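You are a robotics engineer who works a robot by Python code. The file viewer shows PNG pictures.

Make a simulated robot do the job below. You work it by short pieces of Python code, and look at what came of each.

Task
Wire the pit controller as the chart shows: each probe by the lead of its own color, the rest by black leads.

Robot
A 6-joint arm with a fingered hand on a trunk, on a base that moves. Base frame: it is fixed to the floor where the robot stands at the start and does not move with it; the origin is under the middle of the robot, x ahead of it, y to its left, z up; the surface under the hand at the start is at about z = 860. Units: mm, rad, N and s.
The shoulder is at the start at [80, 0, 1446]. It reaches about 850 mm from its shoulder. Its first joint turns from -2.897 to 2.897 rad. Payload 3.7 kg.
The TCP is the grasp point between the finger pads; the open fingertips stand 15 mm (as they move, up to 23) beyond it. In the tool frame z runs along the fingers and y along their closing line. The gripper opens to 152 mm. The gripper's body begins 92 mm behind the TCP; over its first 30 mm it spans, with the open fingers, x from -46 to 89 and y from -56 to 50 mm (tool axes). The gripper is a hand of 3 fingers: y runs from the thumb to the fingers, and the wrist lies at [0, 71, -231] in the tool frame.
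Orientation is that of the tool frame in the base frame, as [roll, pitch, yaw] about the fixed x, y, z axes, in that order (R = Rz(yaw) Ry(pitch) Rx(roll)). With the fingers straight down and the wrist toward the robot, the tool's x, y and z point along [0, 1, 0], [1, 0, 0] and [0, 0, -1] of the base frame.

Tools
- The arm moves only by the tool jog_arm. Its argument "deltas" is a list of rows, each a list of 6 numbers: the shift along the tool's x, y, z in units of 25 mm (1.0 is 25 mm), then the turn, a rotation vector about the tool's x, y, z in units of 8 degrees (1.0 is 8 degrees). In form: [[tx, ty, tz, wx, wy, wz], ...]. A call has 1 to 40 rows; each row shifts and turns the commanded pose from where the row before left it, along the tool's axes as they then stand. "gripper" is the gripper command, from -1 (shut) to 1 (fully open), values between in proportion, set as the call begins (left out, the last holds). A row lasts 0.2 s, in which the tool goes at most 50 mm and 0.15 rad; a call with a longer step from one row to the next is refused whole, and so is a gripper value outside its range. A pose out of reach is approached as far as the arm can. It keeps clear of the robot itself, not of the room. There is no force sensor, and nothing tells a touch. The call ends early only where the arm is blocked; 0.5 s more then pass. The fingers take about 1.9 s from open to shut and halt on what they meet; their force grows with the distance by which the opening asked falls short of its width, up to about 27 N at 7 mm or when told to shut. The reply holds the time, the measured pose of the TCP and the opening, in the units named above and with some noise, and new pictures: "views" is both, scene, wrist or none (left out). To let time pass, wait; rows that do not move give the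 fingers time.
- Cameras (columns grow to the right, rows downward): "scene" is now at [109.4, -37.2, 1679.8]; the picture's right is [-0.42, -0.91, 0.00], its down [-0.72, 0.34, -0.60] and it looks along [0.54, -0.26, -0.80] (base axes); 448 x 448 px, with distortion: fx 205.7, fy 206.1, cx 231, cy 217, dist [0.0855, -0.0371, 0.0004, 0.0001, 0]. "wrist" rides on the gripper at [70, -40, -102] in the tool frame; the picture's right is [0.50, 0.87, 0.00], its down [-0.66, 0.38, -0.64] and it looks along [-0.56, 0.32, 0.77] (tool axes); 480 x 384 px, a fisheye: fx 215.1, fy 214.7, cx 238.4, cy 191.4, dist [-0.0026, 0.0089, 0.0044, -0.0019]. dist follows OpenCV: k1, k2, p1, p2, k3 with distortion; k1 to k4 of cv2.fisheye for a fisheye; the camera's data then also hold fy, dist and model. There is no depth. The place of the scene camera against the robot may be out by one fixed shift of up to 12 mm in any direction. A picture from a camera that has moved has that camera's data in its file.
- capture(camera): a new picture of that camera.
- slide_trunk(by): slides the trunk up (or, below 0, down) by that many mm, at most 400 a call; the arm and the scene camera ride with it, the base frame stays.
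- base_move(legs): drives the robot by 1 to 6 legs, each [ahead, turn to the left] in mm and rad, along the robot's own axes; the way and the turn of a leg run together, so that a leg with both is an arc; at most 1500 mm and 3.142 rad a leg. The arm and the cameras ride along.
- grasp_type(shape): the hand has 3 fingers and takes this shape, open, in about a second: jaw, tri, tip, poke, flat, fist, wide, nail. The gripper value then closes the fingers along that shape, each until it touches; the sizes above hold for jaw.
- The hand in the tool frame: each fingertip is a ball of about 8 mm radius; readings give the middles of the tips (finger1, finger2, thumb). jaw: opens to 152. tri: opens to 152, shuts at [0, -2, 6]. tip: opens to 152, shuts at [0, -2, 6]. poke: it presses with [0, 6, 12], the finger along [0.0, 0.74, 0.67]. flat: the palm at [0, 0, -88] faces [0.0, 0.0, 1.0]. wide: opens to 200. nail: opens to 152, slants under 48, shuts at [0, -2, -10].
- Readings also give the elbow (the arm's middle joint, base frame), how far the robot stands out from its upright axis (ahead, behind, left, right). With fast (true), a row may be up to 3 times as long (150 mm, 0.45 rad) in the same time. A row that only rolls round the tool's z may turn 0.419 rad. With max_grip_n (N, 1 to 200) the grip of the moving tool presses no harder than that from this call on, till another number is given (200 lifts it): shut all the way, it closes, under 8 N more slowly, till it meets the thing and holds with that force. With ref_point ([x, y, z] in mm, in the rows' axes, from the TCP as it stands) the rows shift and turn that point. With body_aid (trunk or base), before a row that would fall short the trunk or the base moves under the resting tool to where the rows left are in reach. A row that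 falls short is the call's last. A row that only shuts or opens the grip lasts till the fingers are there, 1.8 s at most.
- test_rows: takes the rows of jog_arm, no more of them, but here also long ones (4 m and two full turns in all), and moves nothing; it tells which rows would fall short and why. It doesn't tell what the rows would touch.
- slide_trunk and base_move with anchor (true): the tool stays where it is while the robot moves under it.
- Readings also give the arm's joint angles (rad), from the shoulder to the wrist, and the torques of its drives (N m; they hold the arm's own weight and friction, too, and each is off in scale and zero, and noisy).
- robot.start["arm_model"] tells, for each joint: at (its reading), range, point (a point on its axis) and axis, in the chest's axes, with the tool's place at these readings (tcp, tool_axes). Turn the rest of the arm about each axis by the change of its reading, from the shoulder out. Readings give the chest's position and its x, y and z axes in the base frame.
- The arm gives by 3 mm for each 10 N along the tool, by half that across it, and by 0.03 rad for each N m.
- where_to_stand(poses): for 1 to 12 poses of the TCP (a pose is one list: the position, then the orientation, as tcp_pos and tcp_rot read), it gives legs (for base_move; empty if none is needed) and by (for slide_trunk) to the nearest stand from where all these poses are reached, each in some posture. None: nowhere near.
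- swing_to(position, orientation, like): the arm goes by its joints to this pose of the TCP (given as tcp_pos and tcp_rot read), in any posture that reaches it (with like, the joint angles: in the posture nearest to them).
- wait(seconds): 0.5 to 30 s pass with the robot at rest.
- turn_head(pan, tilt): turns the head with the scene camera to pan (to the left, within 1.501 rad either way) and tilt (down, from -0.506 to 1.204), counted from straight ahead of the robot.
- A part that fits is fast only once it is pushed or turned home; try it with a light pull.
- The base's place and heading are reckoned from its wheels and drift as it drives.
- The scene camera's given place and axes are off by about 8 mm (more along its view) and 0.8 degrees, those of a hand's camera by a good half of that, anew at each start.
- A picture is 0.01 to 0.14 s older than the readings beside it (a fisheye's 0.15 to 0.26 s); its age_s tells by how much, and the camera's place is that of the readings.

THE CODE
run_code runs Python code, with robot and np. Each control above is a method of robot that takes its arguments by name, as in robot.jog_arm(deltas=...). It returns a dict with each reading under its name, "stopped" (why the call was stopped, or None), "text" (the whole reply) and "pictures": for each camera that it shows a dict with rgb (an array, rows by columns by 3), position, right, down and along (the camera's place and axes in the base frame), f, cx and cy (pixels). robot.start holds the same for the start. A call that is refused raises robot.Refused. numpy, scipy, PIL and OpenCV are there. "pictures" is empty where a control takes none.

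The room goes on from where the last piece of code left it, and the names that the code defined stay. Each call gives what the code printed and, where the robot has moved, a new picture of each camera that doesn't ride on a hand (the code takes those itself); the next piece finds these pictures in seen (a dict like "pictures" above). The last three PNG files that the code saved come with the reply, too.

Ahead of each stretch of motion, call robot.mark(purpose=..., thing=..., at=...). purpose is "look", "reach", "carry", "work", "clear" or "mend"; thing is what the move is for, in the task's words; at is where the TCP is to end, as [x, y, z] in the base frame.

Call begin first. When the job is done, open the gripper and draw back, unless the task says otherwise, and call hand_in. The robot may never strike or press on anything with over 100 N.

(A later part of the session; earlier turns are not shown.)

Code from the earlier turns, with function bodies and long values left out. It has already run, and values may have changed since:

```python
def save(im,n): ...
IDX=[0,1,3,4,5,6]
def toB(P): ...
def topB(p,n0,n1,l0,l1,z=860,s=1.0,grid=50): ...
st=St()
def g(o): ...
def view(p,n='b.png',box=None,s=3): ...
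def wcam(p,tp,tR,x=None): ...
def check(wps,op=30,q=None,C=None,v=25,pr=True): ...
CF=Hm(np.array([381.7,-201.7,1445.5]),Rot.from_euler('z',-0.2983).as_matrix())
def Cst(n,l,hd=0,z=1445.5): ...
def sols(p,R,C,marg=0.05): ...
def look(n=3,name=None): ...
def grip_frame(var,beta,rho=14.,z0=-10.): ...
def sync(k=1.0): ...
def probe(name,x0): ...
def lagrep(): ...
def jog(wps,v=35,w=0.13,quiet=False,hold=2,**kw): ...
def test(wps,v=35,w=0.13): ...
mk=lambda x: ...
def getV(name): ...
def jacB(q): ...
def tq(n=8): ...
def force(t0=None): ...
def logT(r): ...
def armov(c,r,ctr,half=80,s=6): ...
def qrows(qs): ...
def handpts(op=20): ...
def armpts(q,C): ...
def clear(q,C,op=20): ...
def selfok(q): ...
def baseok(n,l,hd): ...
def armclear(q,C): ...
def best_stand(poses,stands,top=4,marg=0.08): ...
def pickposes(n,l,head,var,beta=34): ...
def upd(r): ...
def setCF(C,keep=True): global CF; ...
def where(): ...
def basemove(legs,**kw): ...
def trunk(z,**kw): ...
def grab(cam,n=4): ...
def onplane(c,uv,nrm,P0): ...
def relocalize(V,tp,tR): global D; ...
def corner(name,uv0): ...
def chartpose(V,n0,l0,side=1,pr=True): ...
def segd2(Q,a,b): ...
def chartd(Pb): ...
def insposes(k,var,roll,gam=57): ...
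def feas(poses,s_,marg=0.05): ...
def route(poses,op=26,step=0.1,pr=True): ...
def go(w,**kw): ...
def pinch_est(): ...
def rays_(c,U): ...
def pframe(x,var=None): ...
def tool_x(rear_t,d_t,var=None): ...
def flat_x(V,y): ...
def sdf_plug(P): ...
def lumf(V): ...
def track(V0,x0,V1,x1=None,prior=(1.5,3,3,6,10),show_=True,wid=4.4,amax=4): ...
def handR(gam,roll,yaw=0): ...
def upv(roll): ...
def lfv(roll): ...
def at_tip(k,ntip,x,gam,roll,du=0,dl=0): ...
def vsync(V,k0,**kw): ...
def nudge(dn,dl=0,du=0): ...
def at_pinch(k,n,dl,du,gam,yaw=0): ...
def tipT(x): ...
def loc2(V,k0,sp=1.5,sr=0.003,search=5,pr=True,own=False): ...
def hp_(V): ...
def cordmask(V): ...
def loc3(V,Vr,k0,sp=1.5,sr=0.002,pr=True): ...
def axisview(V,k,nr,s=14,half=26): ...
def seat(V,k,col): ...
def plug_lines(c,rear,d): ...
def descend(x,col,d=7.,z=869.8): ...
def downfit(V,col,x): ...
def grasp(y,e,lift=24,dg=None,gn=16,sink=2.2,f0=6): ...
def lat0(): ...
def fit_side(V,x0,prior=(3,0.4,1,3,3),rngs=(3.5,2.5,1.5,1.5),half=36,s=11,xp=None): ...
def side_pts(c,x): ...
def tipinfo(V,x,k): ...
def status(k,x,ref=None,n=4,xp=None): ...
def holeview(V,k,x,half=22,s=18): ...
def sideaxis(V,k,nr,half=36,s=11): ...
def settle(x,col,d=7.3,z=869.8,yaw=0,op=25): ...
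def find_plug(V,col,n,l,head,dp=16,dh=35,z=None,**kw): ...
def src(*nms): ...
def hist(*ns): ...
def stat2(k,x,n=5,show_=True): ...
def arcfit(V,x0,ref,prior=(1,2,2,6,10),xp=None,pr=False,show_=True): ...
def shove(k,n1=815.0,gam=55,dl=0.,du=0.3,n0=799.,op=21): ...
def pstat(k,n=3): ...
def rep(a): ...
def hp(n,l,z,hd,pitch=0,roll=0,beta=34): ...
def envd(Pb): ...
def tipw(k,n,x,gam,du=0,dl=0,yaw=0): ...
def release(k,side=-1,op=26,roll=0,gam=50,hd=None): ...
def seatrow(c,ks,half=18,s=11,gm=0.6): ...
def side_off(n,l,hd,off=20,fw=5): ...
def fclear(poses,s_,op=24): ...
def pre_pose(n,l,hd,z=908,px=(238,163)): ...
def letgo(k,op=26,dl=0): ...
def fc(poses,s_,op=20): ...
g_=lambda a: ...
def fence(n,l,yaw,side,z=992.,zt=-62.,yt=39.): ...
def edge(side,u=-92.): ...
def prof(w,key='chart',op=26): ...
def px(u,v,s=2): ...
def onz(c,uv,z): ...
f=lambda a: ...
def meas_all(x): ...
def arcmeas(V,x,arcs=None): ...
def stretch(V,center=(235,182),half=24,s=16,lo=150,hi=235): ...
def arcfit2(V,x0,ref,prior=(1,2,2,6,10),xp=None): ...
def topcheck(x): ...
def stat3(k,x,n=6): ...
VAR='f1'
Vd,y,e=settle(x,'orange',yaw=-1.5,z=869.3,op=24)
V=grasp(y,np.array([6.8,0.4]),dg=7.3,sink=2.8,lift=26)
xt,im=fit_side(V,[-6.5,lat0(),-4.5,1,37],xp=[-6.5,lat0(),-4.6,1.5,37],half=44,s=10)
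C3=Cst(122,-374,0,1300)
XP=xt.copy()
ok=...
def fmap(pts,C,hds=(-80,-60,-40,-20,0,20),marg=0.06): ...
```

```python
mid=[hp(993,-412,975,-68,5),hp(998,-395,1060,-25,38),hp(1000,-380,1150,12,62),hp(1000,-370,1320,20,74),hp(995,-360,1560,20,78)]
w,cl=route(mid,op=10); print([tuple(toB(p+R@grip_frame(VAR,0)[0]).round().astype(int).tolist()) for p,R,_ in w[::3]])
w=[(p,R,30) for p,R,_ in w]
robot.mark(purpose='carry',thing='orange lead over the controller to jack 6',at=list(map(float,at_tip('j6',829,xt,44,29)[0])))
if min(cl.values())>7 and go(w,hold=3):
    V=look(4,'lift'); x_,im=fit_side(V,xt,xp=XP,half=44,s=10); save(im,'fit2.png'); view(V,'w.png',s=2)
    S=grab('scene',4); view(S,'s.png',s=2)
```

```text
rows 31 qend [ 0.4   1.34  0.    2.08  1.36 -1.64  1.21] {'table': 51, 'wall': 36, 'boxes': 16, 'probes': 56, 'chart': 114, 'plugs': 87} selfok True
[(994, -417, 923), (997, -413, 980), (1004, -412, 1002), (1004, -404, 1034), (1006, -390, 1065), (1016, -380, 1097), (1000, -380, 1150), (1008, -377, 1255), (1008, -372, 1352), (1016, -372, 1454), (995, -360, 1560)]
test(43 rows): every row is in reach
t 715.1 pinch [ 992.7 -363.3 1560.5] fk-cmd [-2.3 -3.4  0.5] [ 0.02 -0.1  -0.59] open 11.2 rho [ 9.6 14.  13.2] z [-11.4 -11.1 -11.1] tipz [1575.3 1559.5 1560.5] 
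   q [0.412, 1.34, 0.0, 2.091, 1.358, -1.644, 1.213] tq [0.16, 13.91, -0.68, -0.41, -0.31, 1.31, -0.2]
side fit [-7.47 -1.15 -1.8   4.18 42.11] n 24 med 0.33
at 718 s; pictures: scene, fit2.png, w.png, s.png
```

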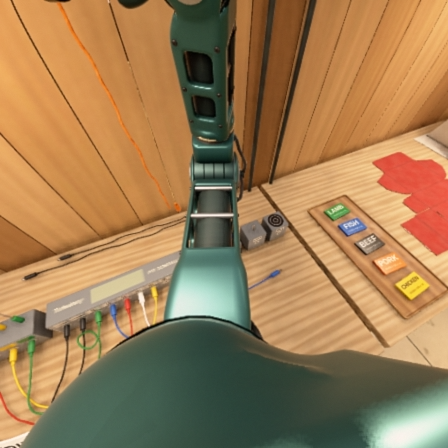

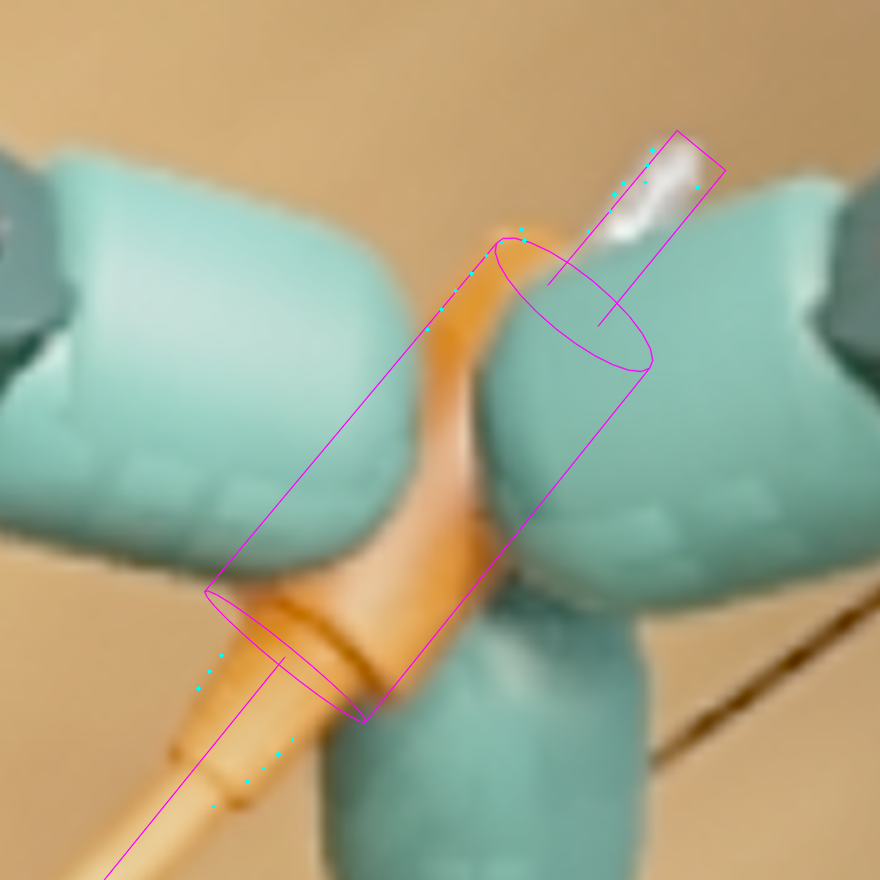

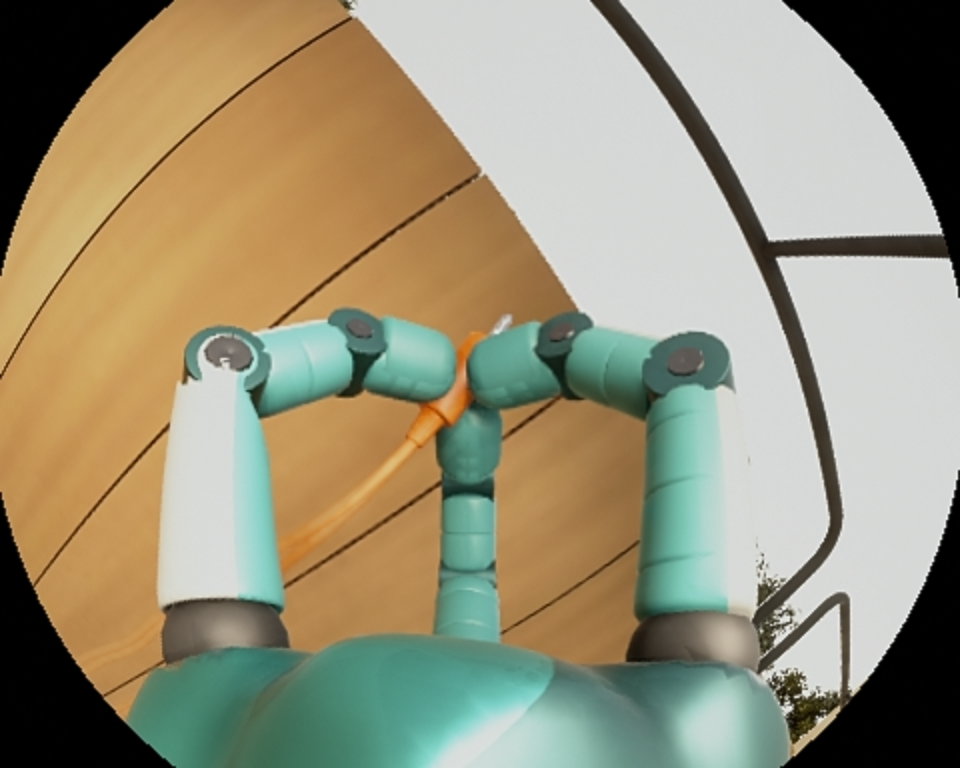

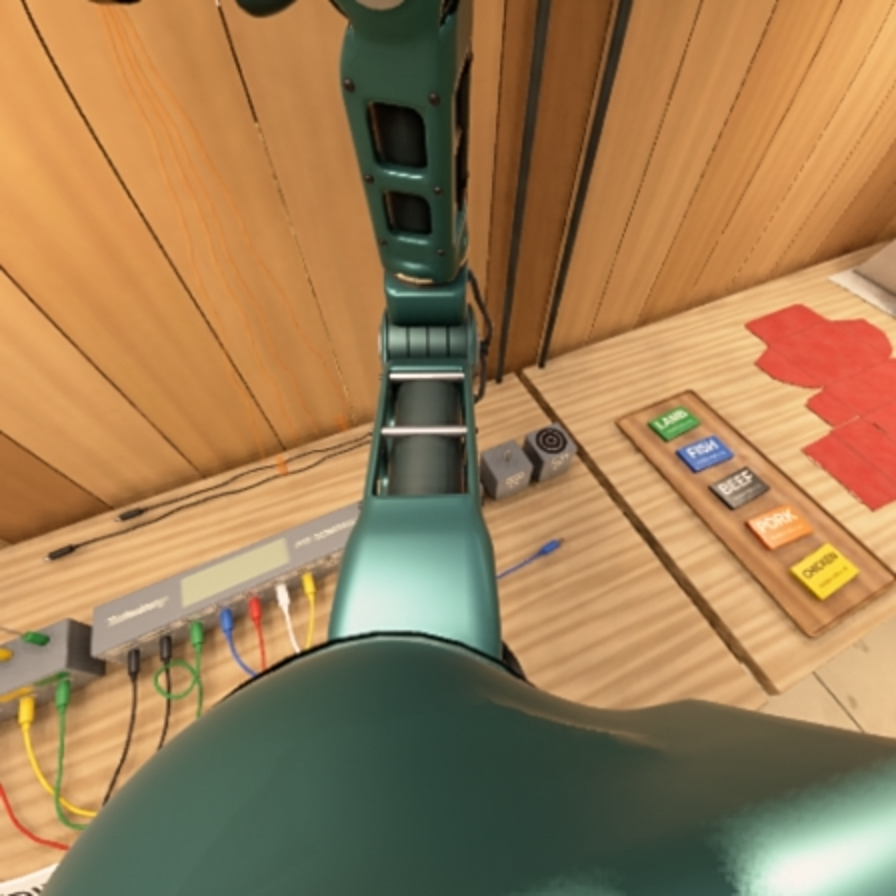

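```python
r=basemove([[-330,0]])
mid=[hp(625,-540,1535,8,78),hp(562,-690,1470,-2,76),hp(556,-692,1428,-3,75),hp(560,-630,1385,0,74),hp(588,-530,1300,8,72),hp(660,-425,1170,12,58),hp(735,-360,1040,6,28)]
w,cl=route(mid,op=10); print([tuple(toB(p+R@grip_frame(VAR,0)[0]).round().astype(int).tolist()) for p,R,_ in w[::3]])
w=[(p,R,30) for p,R,_ in w]
if not r['stopped'] and min(cl.values())>12 and go(w,hold=3):
    V=look(5,'laid'); x_,im=fit_side(V,[-6.8,-0.5,-1.5,3,47],half=44,s=10); save(im,'fit2.png'); view(V,'w.png',s=2)
    S=grab('scene',6); save(topB(S,420,900,-850,-150,z=865,s=2),'t.png')
```

```text
base [ 123.3 -370.3 1300. ] hd -0.5
t 724.4 pinch [ 664.3 -363.4 1560.6] fk-cmd [-1.9 -3.6  0.6] [-0.02 -0.03 -0.61] open 10.7 rho [ 9.3 14.  13.2] z [-10.5 -11.1 -11.1] tipz [1575.6 1559.6 1560.7] 
   q [0.412, 1.34, 0.0, 2.089, 1.358, -1.644, 1.213] tq [-0.31, 14.29, -0.79, -0.34, -0.33, 1.28, -0.27]
rows 31 qend [ 0.18  0.43  0.    2.01  0.79 -1.84  0.88] {'table': 96, 'wall': 350, 'boxes': 140, 'probes': 165, 'chart': 98, 'plugs': 149} selfok True
[(665, -390, 1555), (649, -479, 1542), (619, -569, 1522), (581, -660, 1483), (557, -690, 1428), (561, -628, 1385), (585, -555, 1320), (620, -501, 1261), (654, -445, 1194), (700, -404, 1118), (735, -360, 1040)]
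test(55 rows): every row is in reach
t 737.8 pinch [ 734.4 -364.1 1041.7] fk-cmd [-0.6 -4.2  1.7] [-0.18 -0.11 -0.47] open 10.6 rho [ 8.5 14.  13.2] z [-12.6 -11.1 -11.1] tipz [1056.5 1041.7 1042.6] 
   q [0.182, 0.431, 0.0, 2.011, 0.785, -1.843, 0.881] tq [-0.4, 11.65, -0.11, 4.23, 0.43, 0.93, -0.19]
side fit [-6.45 -0.67 -0.67  2.68 46.57] n 32 med 0.17
at 738 s; pictures: scene, fit2.png, w.png, t.png
```

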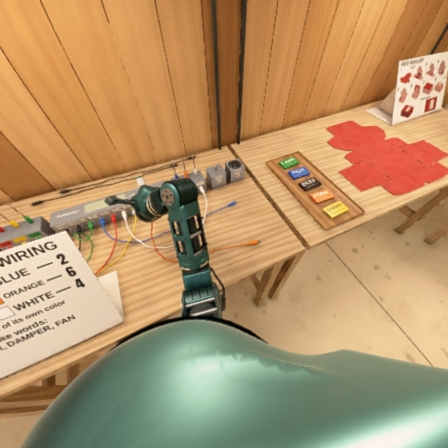

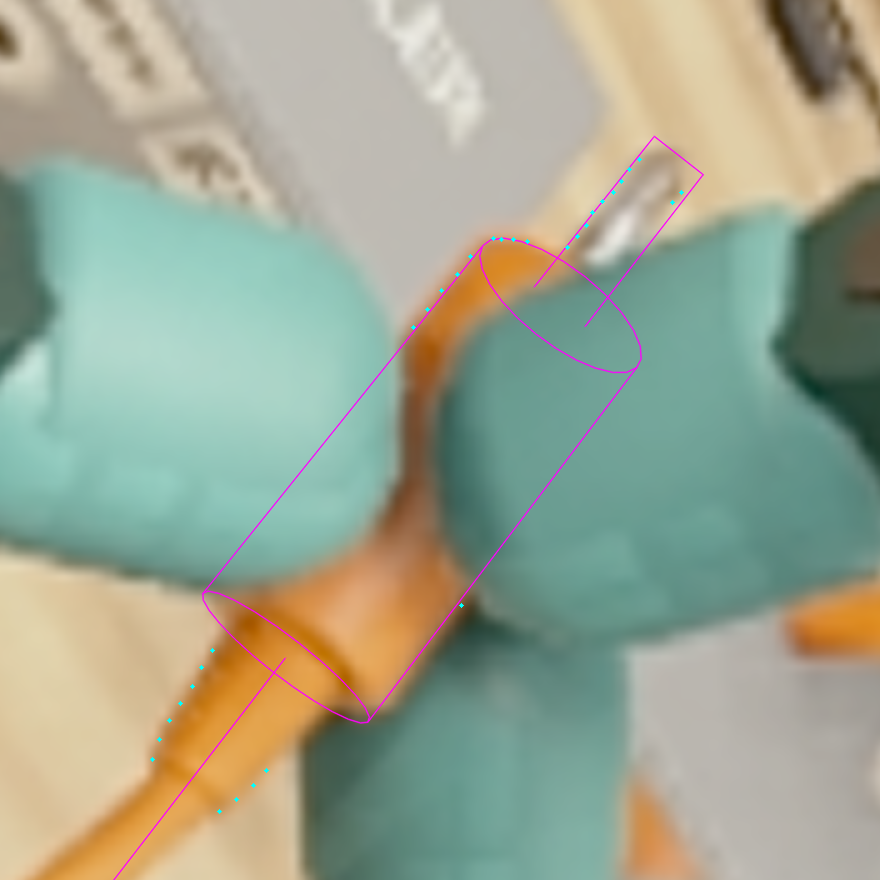

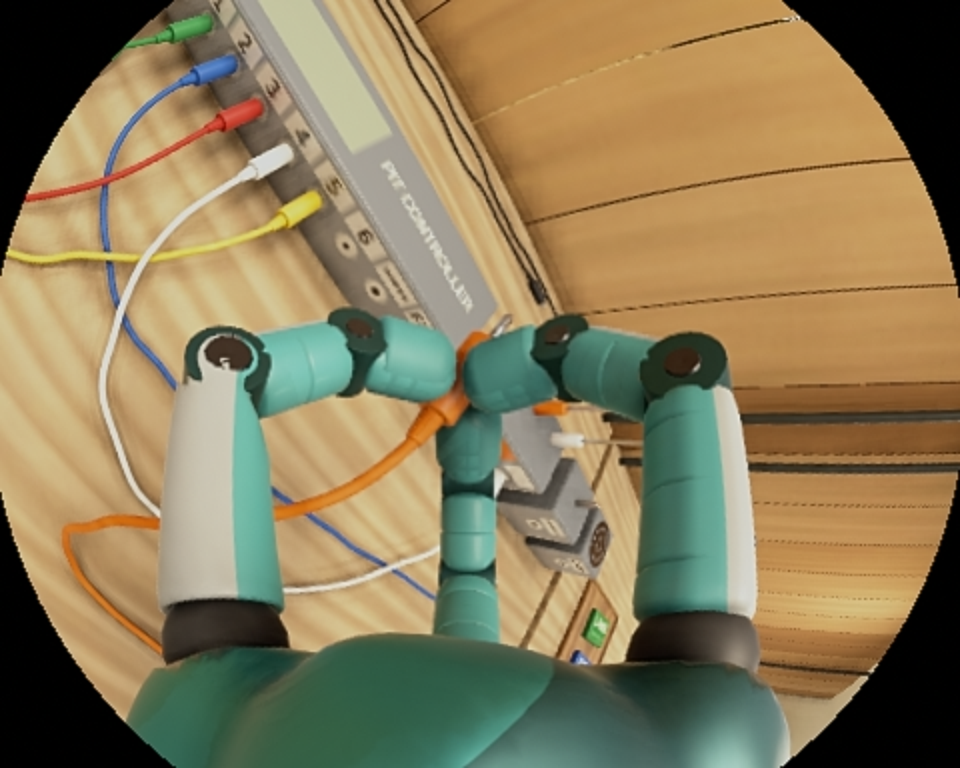

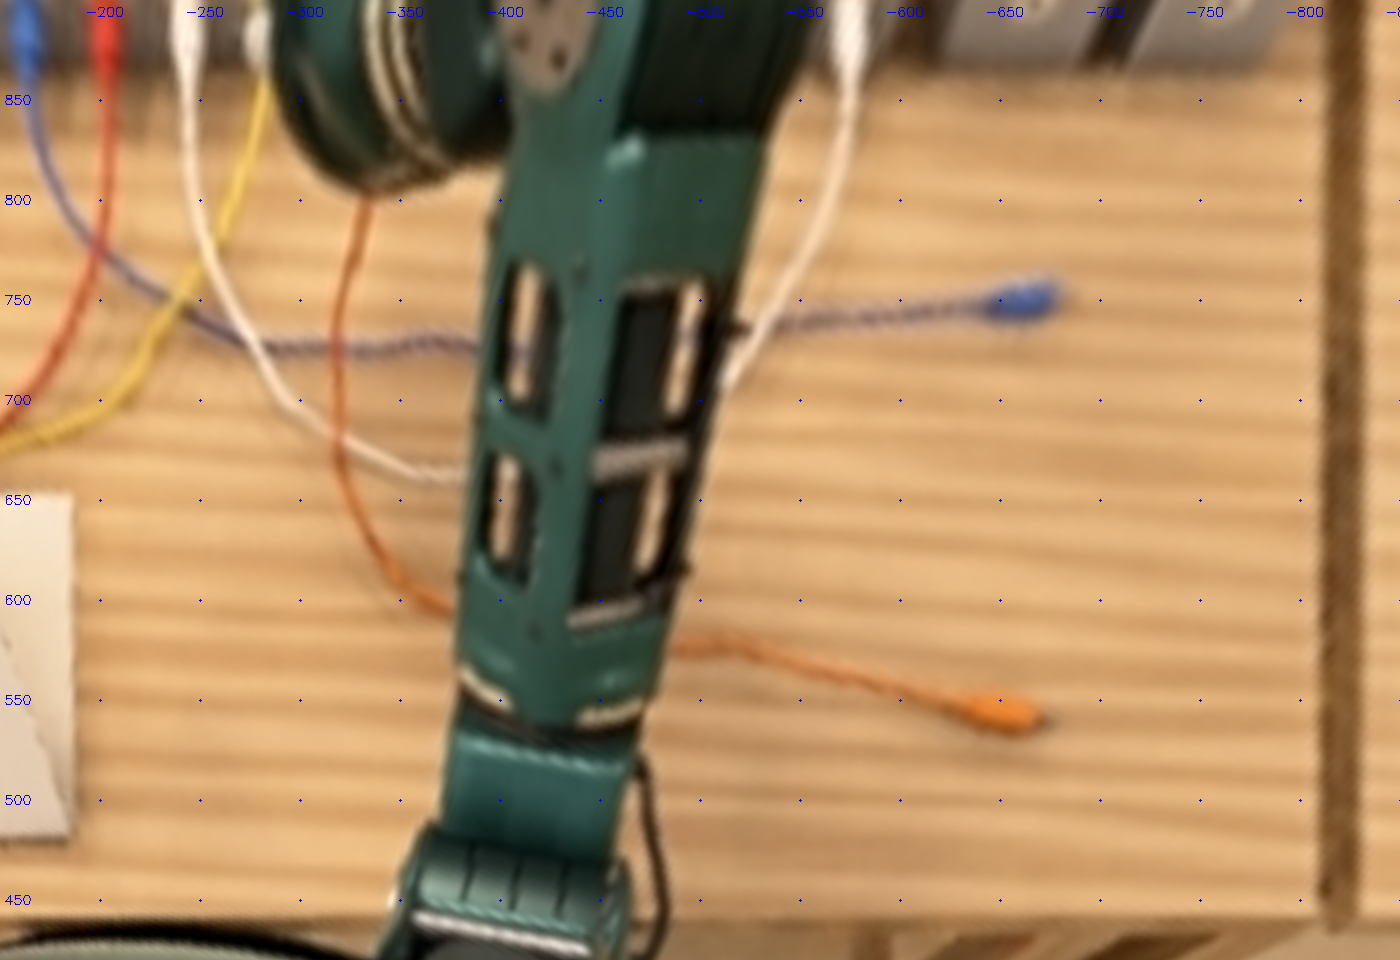

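```python
K='j6'; ROLL=29
tp,tR=loc2(V,K,own=True,sp=4,sr=0.004,search=8); relocalize(V,tp,tR); sync()
xt=np.array([-6.3,-0.5,-1.4,2.3,47.0]); XP=xt.copy()
tg=at_tip(K,829,xt,51,ROLL)
w,cl=route([hp(768,-338,945,0,6,22,44),tg],op=10); w=[(p,R,28) for p,R,_ in w]
if min(cl.values())>1 and go(w,hold=3):
    V=look(6,'pre'); tp,tR=vsync(V,K,own=True,sp=2.5); VPRE=wcam(V,tp,tR); T0q=np.array(st.r['joint torques'])[IDX]; WPIN=0
    V,x_,im=status(K,xt,None,n=8); x_,im=fit_side(V,xt,prior=(3,0.4,1,2,4),rngs=(3,2.5,2,1.5,1.5),xp=XP); tipinfo(V,x_,K); print(topcheck(x_))
    save(im,'a.png'); save(holeview(V,K,x_),'b.png'); view(V,'w.png',s=2)
```

```text
loc2 [-1.05  1.09  0.11] [-0.01  0.01  0.03] [('j6', [-0.0, 0.0]), ('cDAMPER', [0.0, -0.0])]
base [ 122.2 -369.5 1300. ] hd -0.5
rows 6 qend [ 0.19  0.48  0.    1.25  1.14 -1.39  0.74] {'table': 7, 'wall': 283, 'boxes': 15, 'probes': 119, 'chart': 109, 'plugs': 11} selfok True
test(7 rows): every row is in reach
t 740.4 pinch [ 792.8 -327.4  897.8] fk-cmd [-1.   0.5 -1. ] [-0.09  0.02  0.02] open 10.5 rho [ 8.5 14.  13.2] z [-12.6 -11.1 -11.1] tipz [909.9 892.3 904.3] 
   q [0.188, 0.48, 0.0, 1.253, 1.136, -1.389, 0.737] tq [-0.02, 12.75, -0.64, 5.1, 0.89, 0.51, -0.17]
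loc2 [ 0.63 -0.98  0.56] [-0. -0. -0.] [('j6', [0.0, -0.0])]
base [ 122.9 -370.5 1300. ] hd -0.5
  pinch [793.4  -0.4  -1.2] tip [828.6  -0.7  -0.2] pitch 4.0 yaw 0.0 lag [ 0. -0. -0.] F [0. 0. 0.] tips [  7.7   3.5 -12.6 -12.5   6.4 -11.1   0.1 -13.2 -11.1]
side fit [-5.38 -0.63 -0.79  2.15 46.26] n 24 med 0.10
tip [829.44  -0.97   0.96] sight [ 0.53 -0.51 -0.68] dir [-0.1  4.7]
13.8
at 740 s; pictures: scene, a.png, b.png, w.png
```

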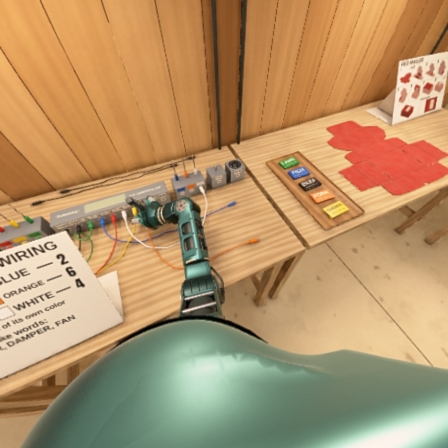

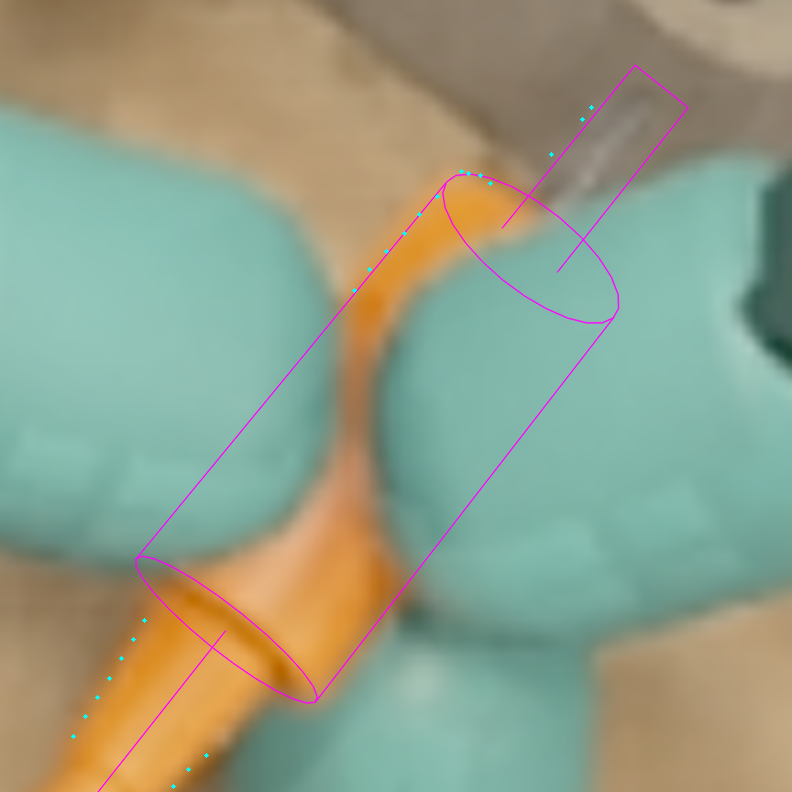

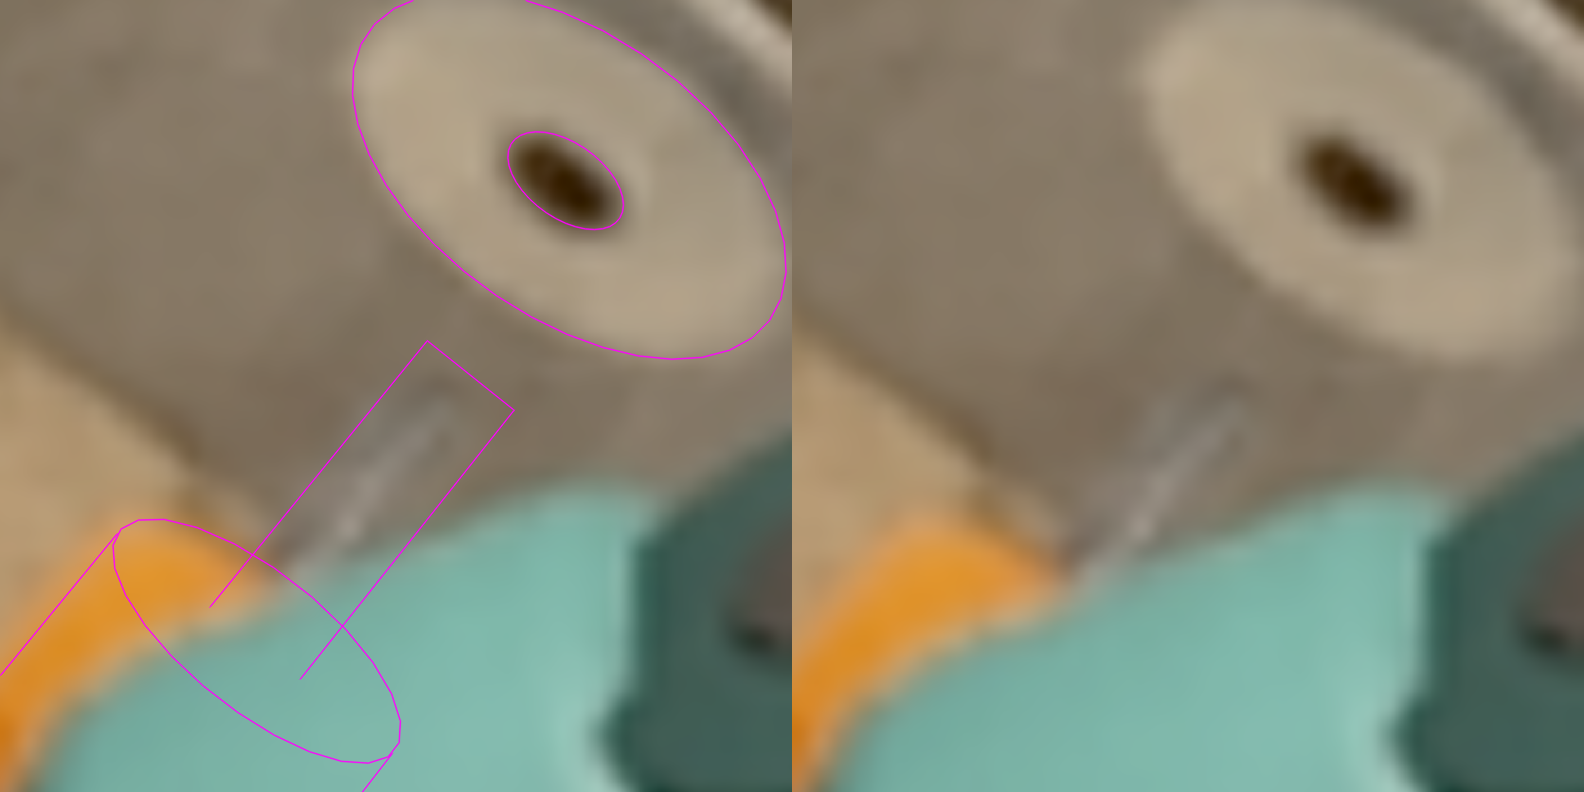

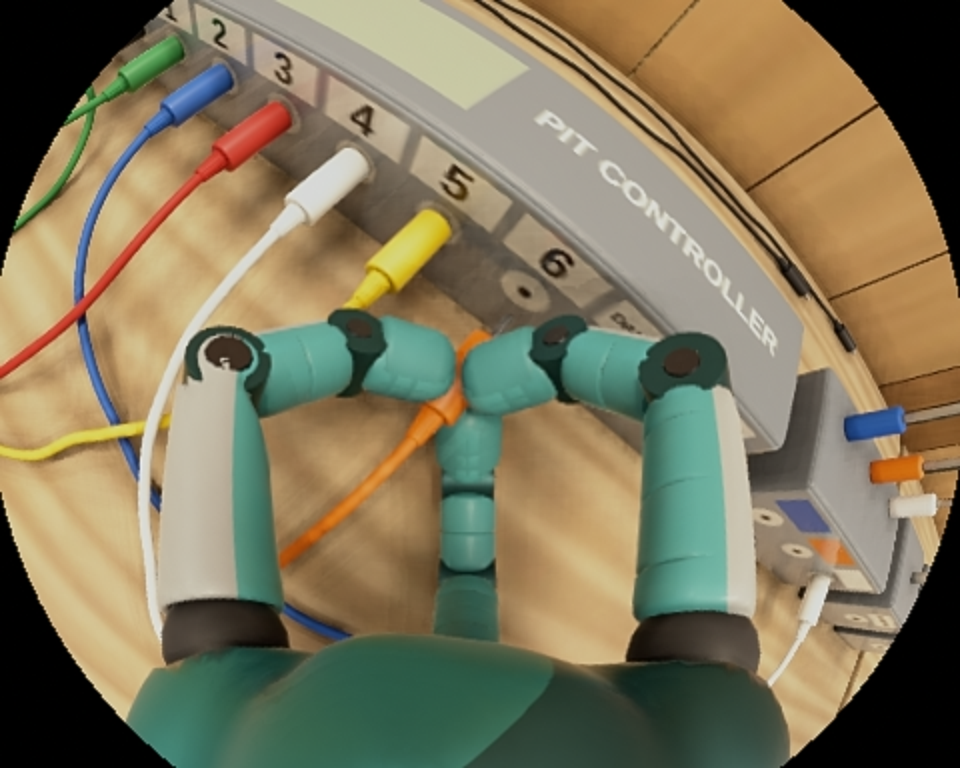

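```python
xt=x_.copy(); xt[2]=-1.5; XP=xt.copy()
robot.mark(purpose='work',thing='push orange plug into jack 6',at=list(map(float,nudge(23))))
jog([(nudge(6.8,1.1,0.2),st.cR,4)],hold=2,quiet=True)
V,x_,im=status(K,xt,None,n=8); x_,im=fit_side(V,xt,prior=(3,0.4,0.5,1,4),rngs=(2,1.5,1.5),xp=XP); tipinfo(V,x_,K); print(topcheck(x_))
save(holeview(V,K,x_),'a.png')
```

```text
pinch [800.3   1.4  -1.2] tip [836.4   0.9   0.3] pitch 4.7 yaw -0.1 lag [ 0.1  0.8 -0.2] F [ 1.7  0.7 -0.3] tips [  7.7   3.5 -12.6 -12.5   6.4 -11.1   0.1 -13.2 -11.1]
side fit [-5.41 -0.91 -1.24  2.1  46.32] n 28 med 0.13
tip [836.38   0.59   0.48] sight [ 0.53 -0.51 -0.68] dir [-0.2  4.7]
14.2
at 742 s; pictures: scene, a.png
```

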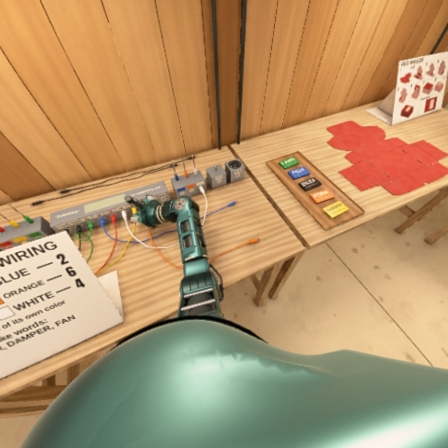

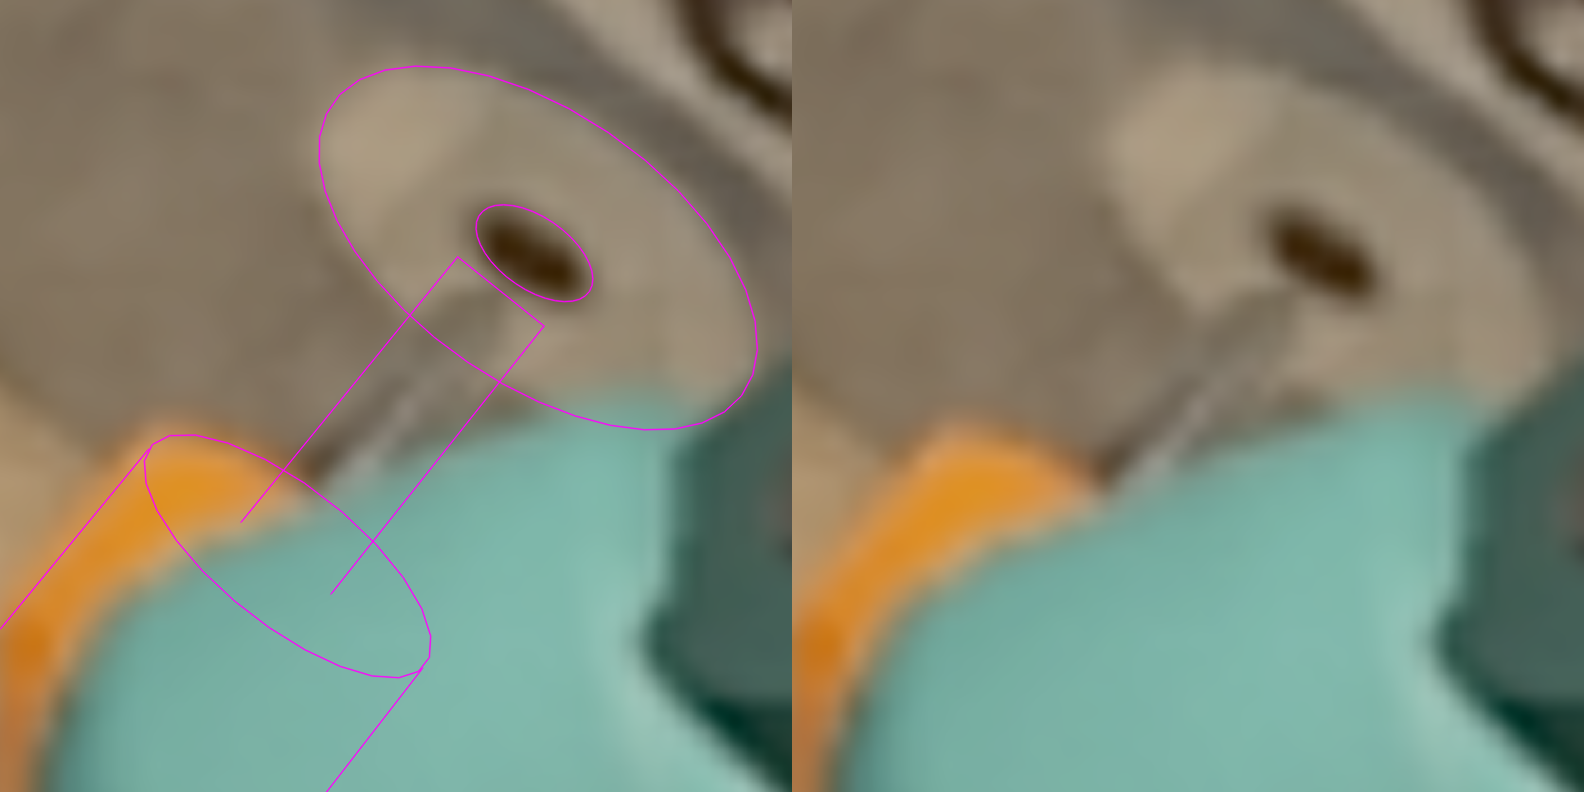

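```python
jog([(nudge(2,-0.2,0.1),st.cR,2),(nudge(7.2,-0.3,0.8),st.cR,2.2)],hold=2,quiet=True)
V,x_,im=status(K,x_,None,n=6); x_,im=fit_side(V,x_,prior=(3,0.4,1,2,4),rngs=(2,1.5,1.5),xp=XP); tipinfo(V,x_,K)
save(sideaxis(V,K,802),'b.png')
```

```text
pinch [807.    0.6  -0.8] tip [843.1  -0.2   0.9] pitch 4.6 yaw -0.2 lag [-0.4  0.3 -0.6] F [ 5.3 -0.3 -0.2] tips [  5.6   3.7 -13.3 -12.5   6.4 -11.1   0.1 -13.2 -11.1]
side fit [-6.03 -0.81 -0.96  2.69 49.19] n 28 med 0.11
tip [842.47   0.37  -0.67] sight [ 0.52 -0.5  -0.69] dir [0.4 1.7]
at 744 s; pictures: scene, b.png
```

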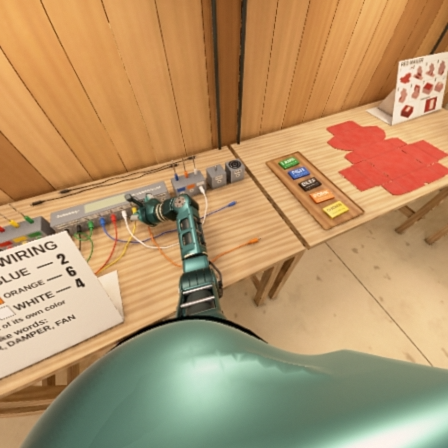

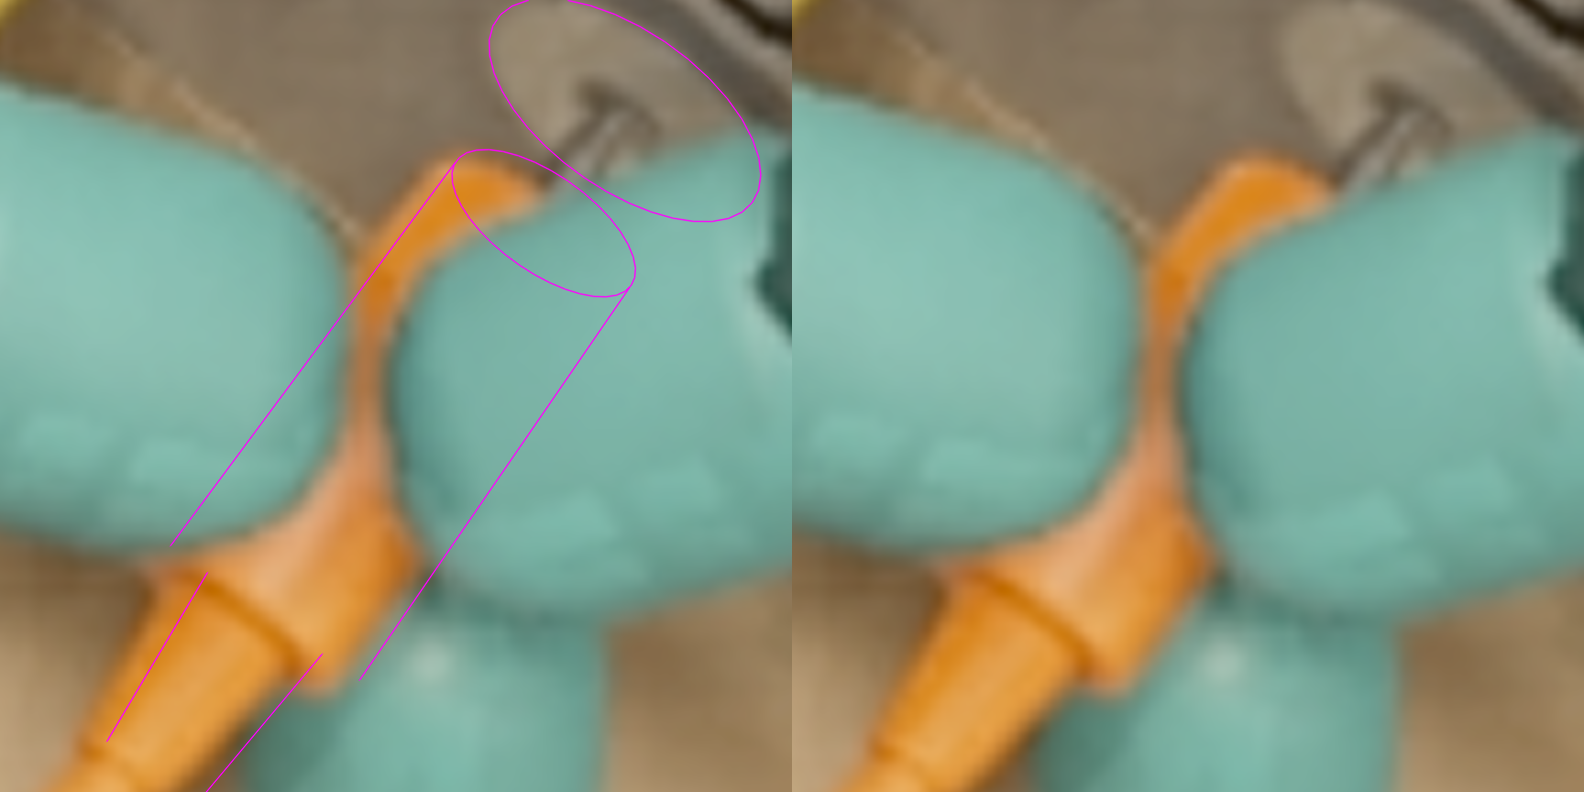

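```python
w=[at_pinch(K,810,0.3,1.8,53.5,2.3)+(1.4,),at_pinch(K,814.5,0.3,2.6,57,2.3)+(1.5,)]
check(w,op=8); jog(w,hold=2,quiet=True)
V,x_,im=status(K,x_,None,n=6); x_,im=fit_side(V,[-6,-0.6,-1,2.3,56],prior=(3,0.4,1,2,4),rngs=(3,2,1.5,1.5)); tipinfo(V,x_,K)
save(sideaxis(V,K,806),'a.png')
```

```text
ik err 0.0000 margins [2.68 1.64 1.16 1.7  0.67 2.31] maxstep 0.06 qend [ 0.17  0.49  0.    1.2   1.16 -1.27  0.64] {'table': 7, 'wall': 267, 'boxes': 0, 'probes': 111, 'chart': 169, 'plugs': 2}
  pinch [811.5   0.9   0.8] tip [846.8   0.7   4.3] pitch 7.3 yaw 0.4 lag [-3.   0.6 -1.9] F [ 7.6 -0.8  1.2] tips [  6.    3.6 -13.1 -12.5   6.4 -11.1   0.1 -13.2 -11.1]
side fit [-6.18 -0.73 -0.6   2.57 56.81] n 24 med 0.05
tip [846.83   0.66  -0.01] sight [ 0.57 -0.49 -0.66] dir [ 0.3 -0.3]
at 746 s; pictures: scene, a.png
```

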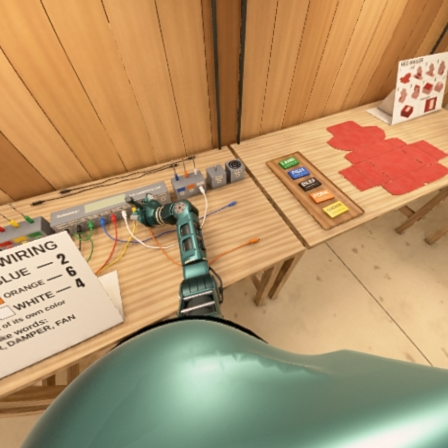

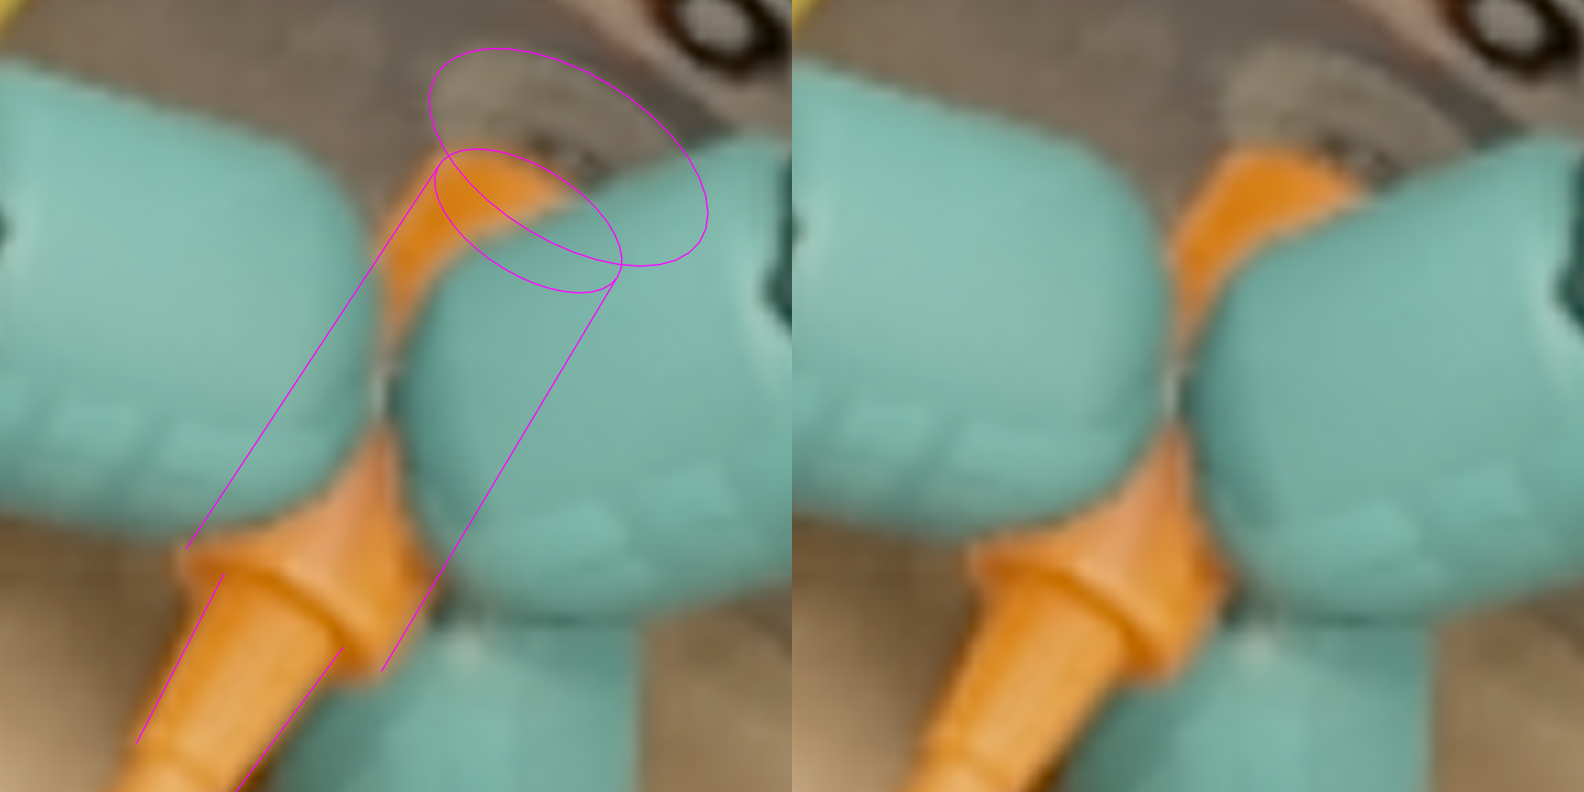

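```python
jog([(st.cp,st.cR),at_pinch(K,816,0.2,2.9,57.2,2.3)+(1.6,),at_pinch(K,826,0.2,3.5,58.5,2.3)+(2.1,)],hold=2,quiet=True,max_grip_n=26)
V=pstat(K,6); save(sideaxis(V,K,811),'a.png')
```

```text
pinch [818.3   0.7   1.2] lag [-7.7  0.5 -2.4] F [17.7 -0.8  2.2] tips [  1.8   0.6 -19.7 -12.5   6.4 -11.1   0.1 -13.2 -11.1]
at 748 s; pictures: scene, a.png
```

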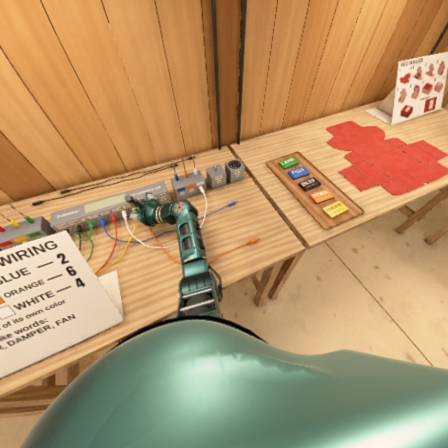

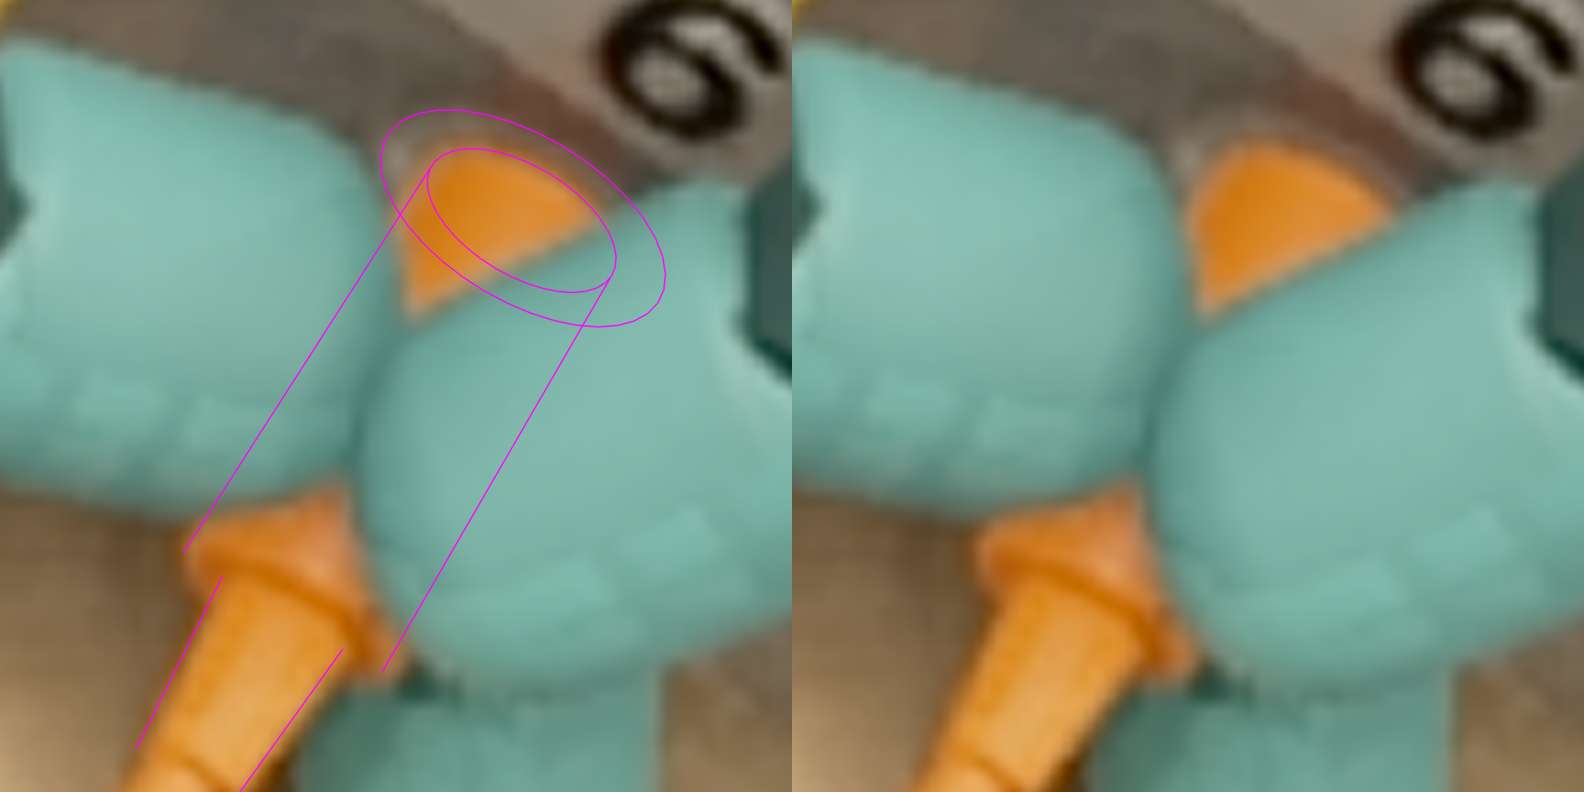

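```python
c=letgo(K,dl=-6); save(seatrow(c,[K,'j5','j4'],half=22,s=11,gm=0.8),'z.png')
S=grab('scene',6); save(topB(S,450,800,-780,-440,z=865,s=3,grid=20),'t.png')
```

```text
ik err 0.0001 margins [2.63 1.58 1.16 1.69 0.65 2.27] maxstep 0.1 qend [ 0.23  0.43  0.    1.4   1.15 -1.36  0.73] {'table': 1, 'wall': 260, 'boxes': -4, 'probes': 102, 'chart': 167, 'plugs': 0}
test(7 rows): every row is in reach
at 752 s; pictures: scene, z.png, t.png
```

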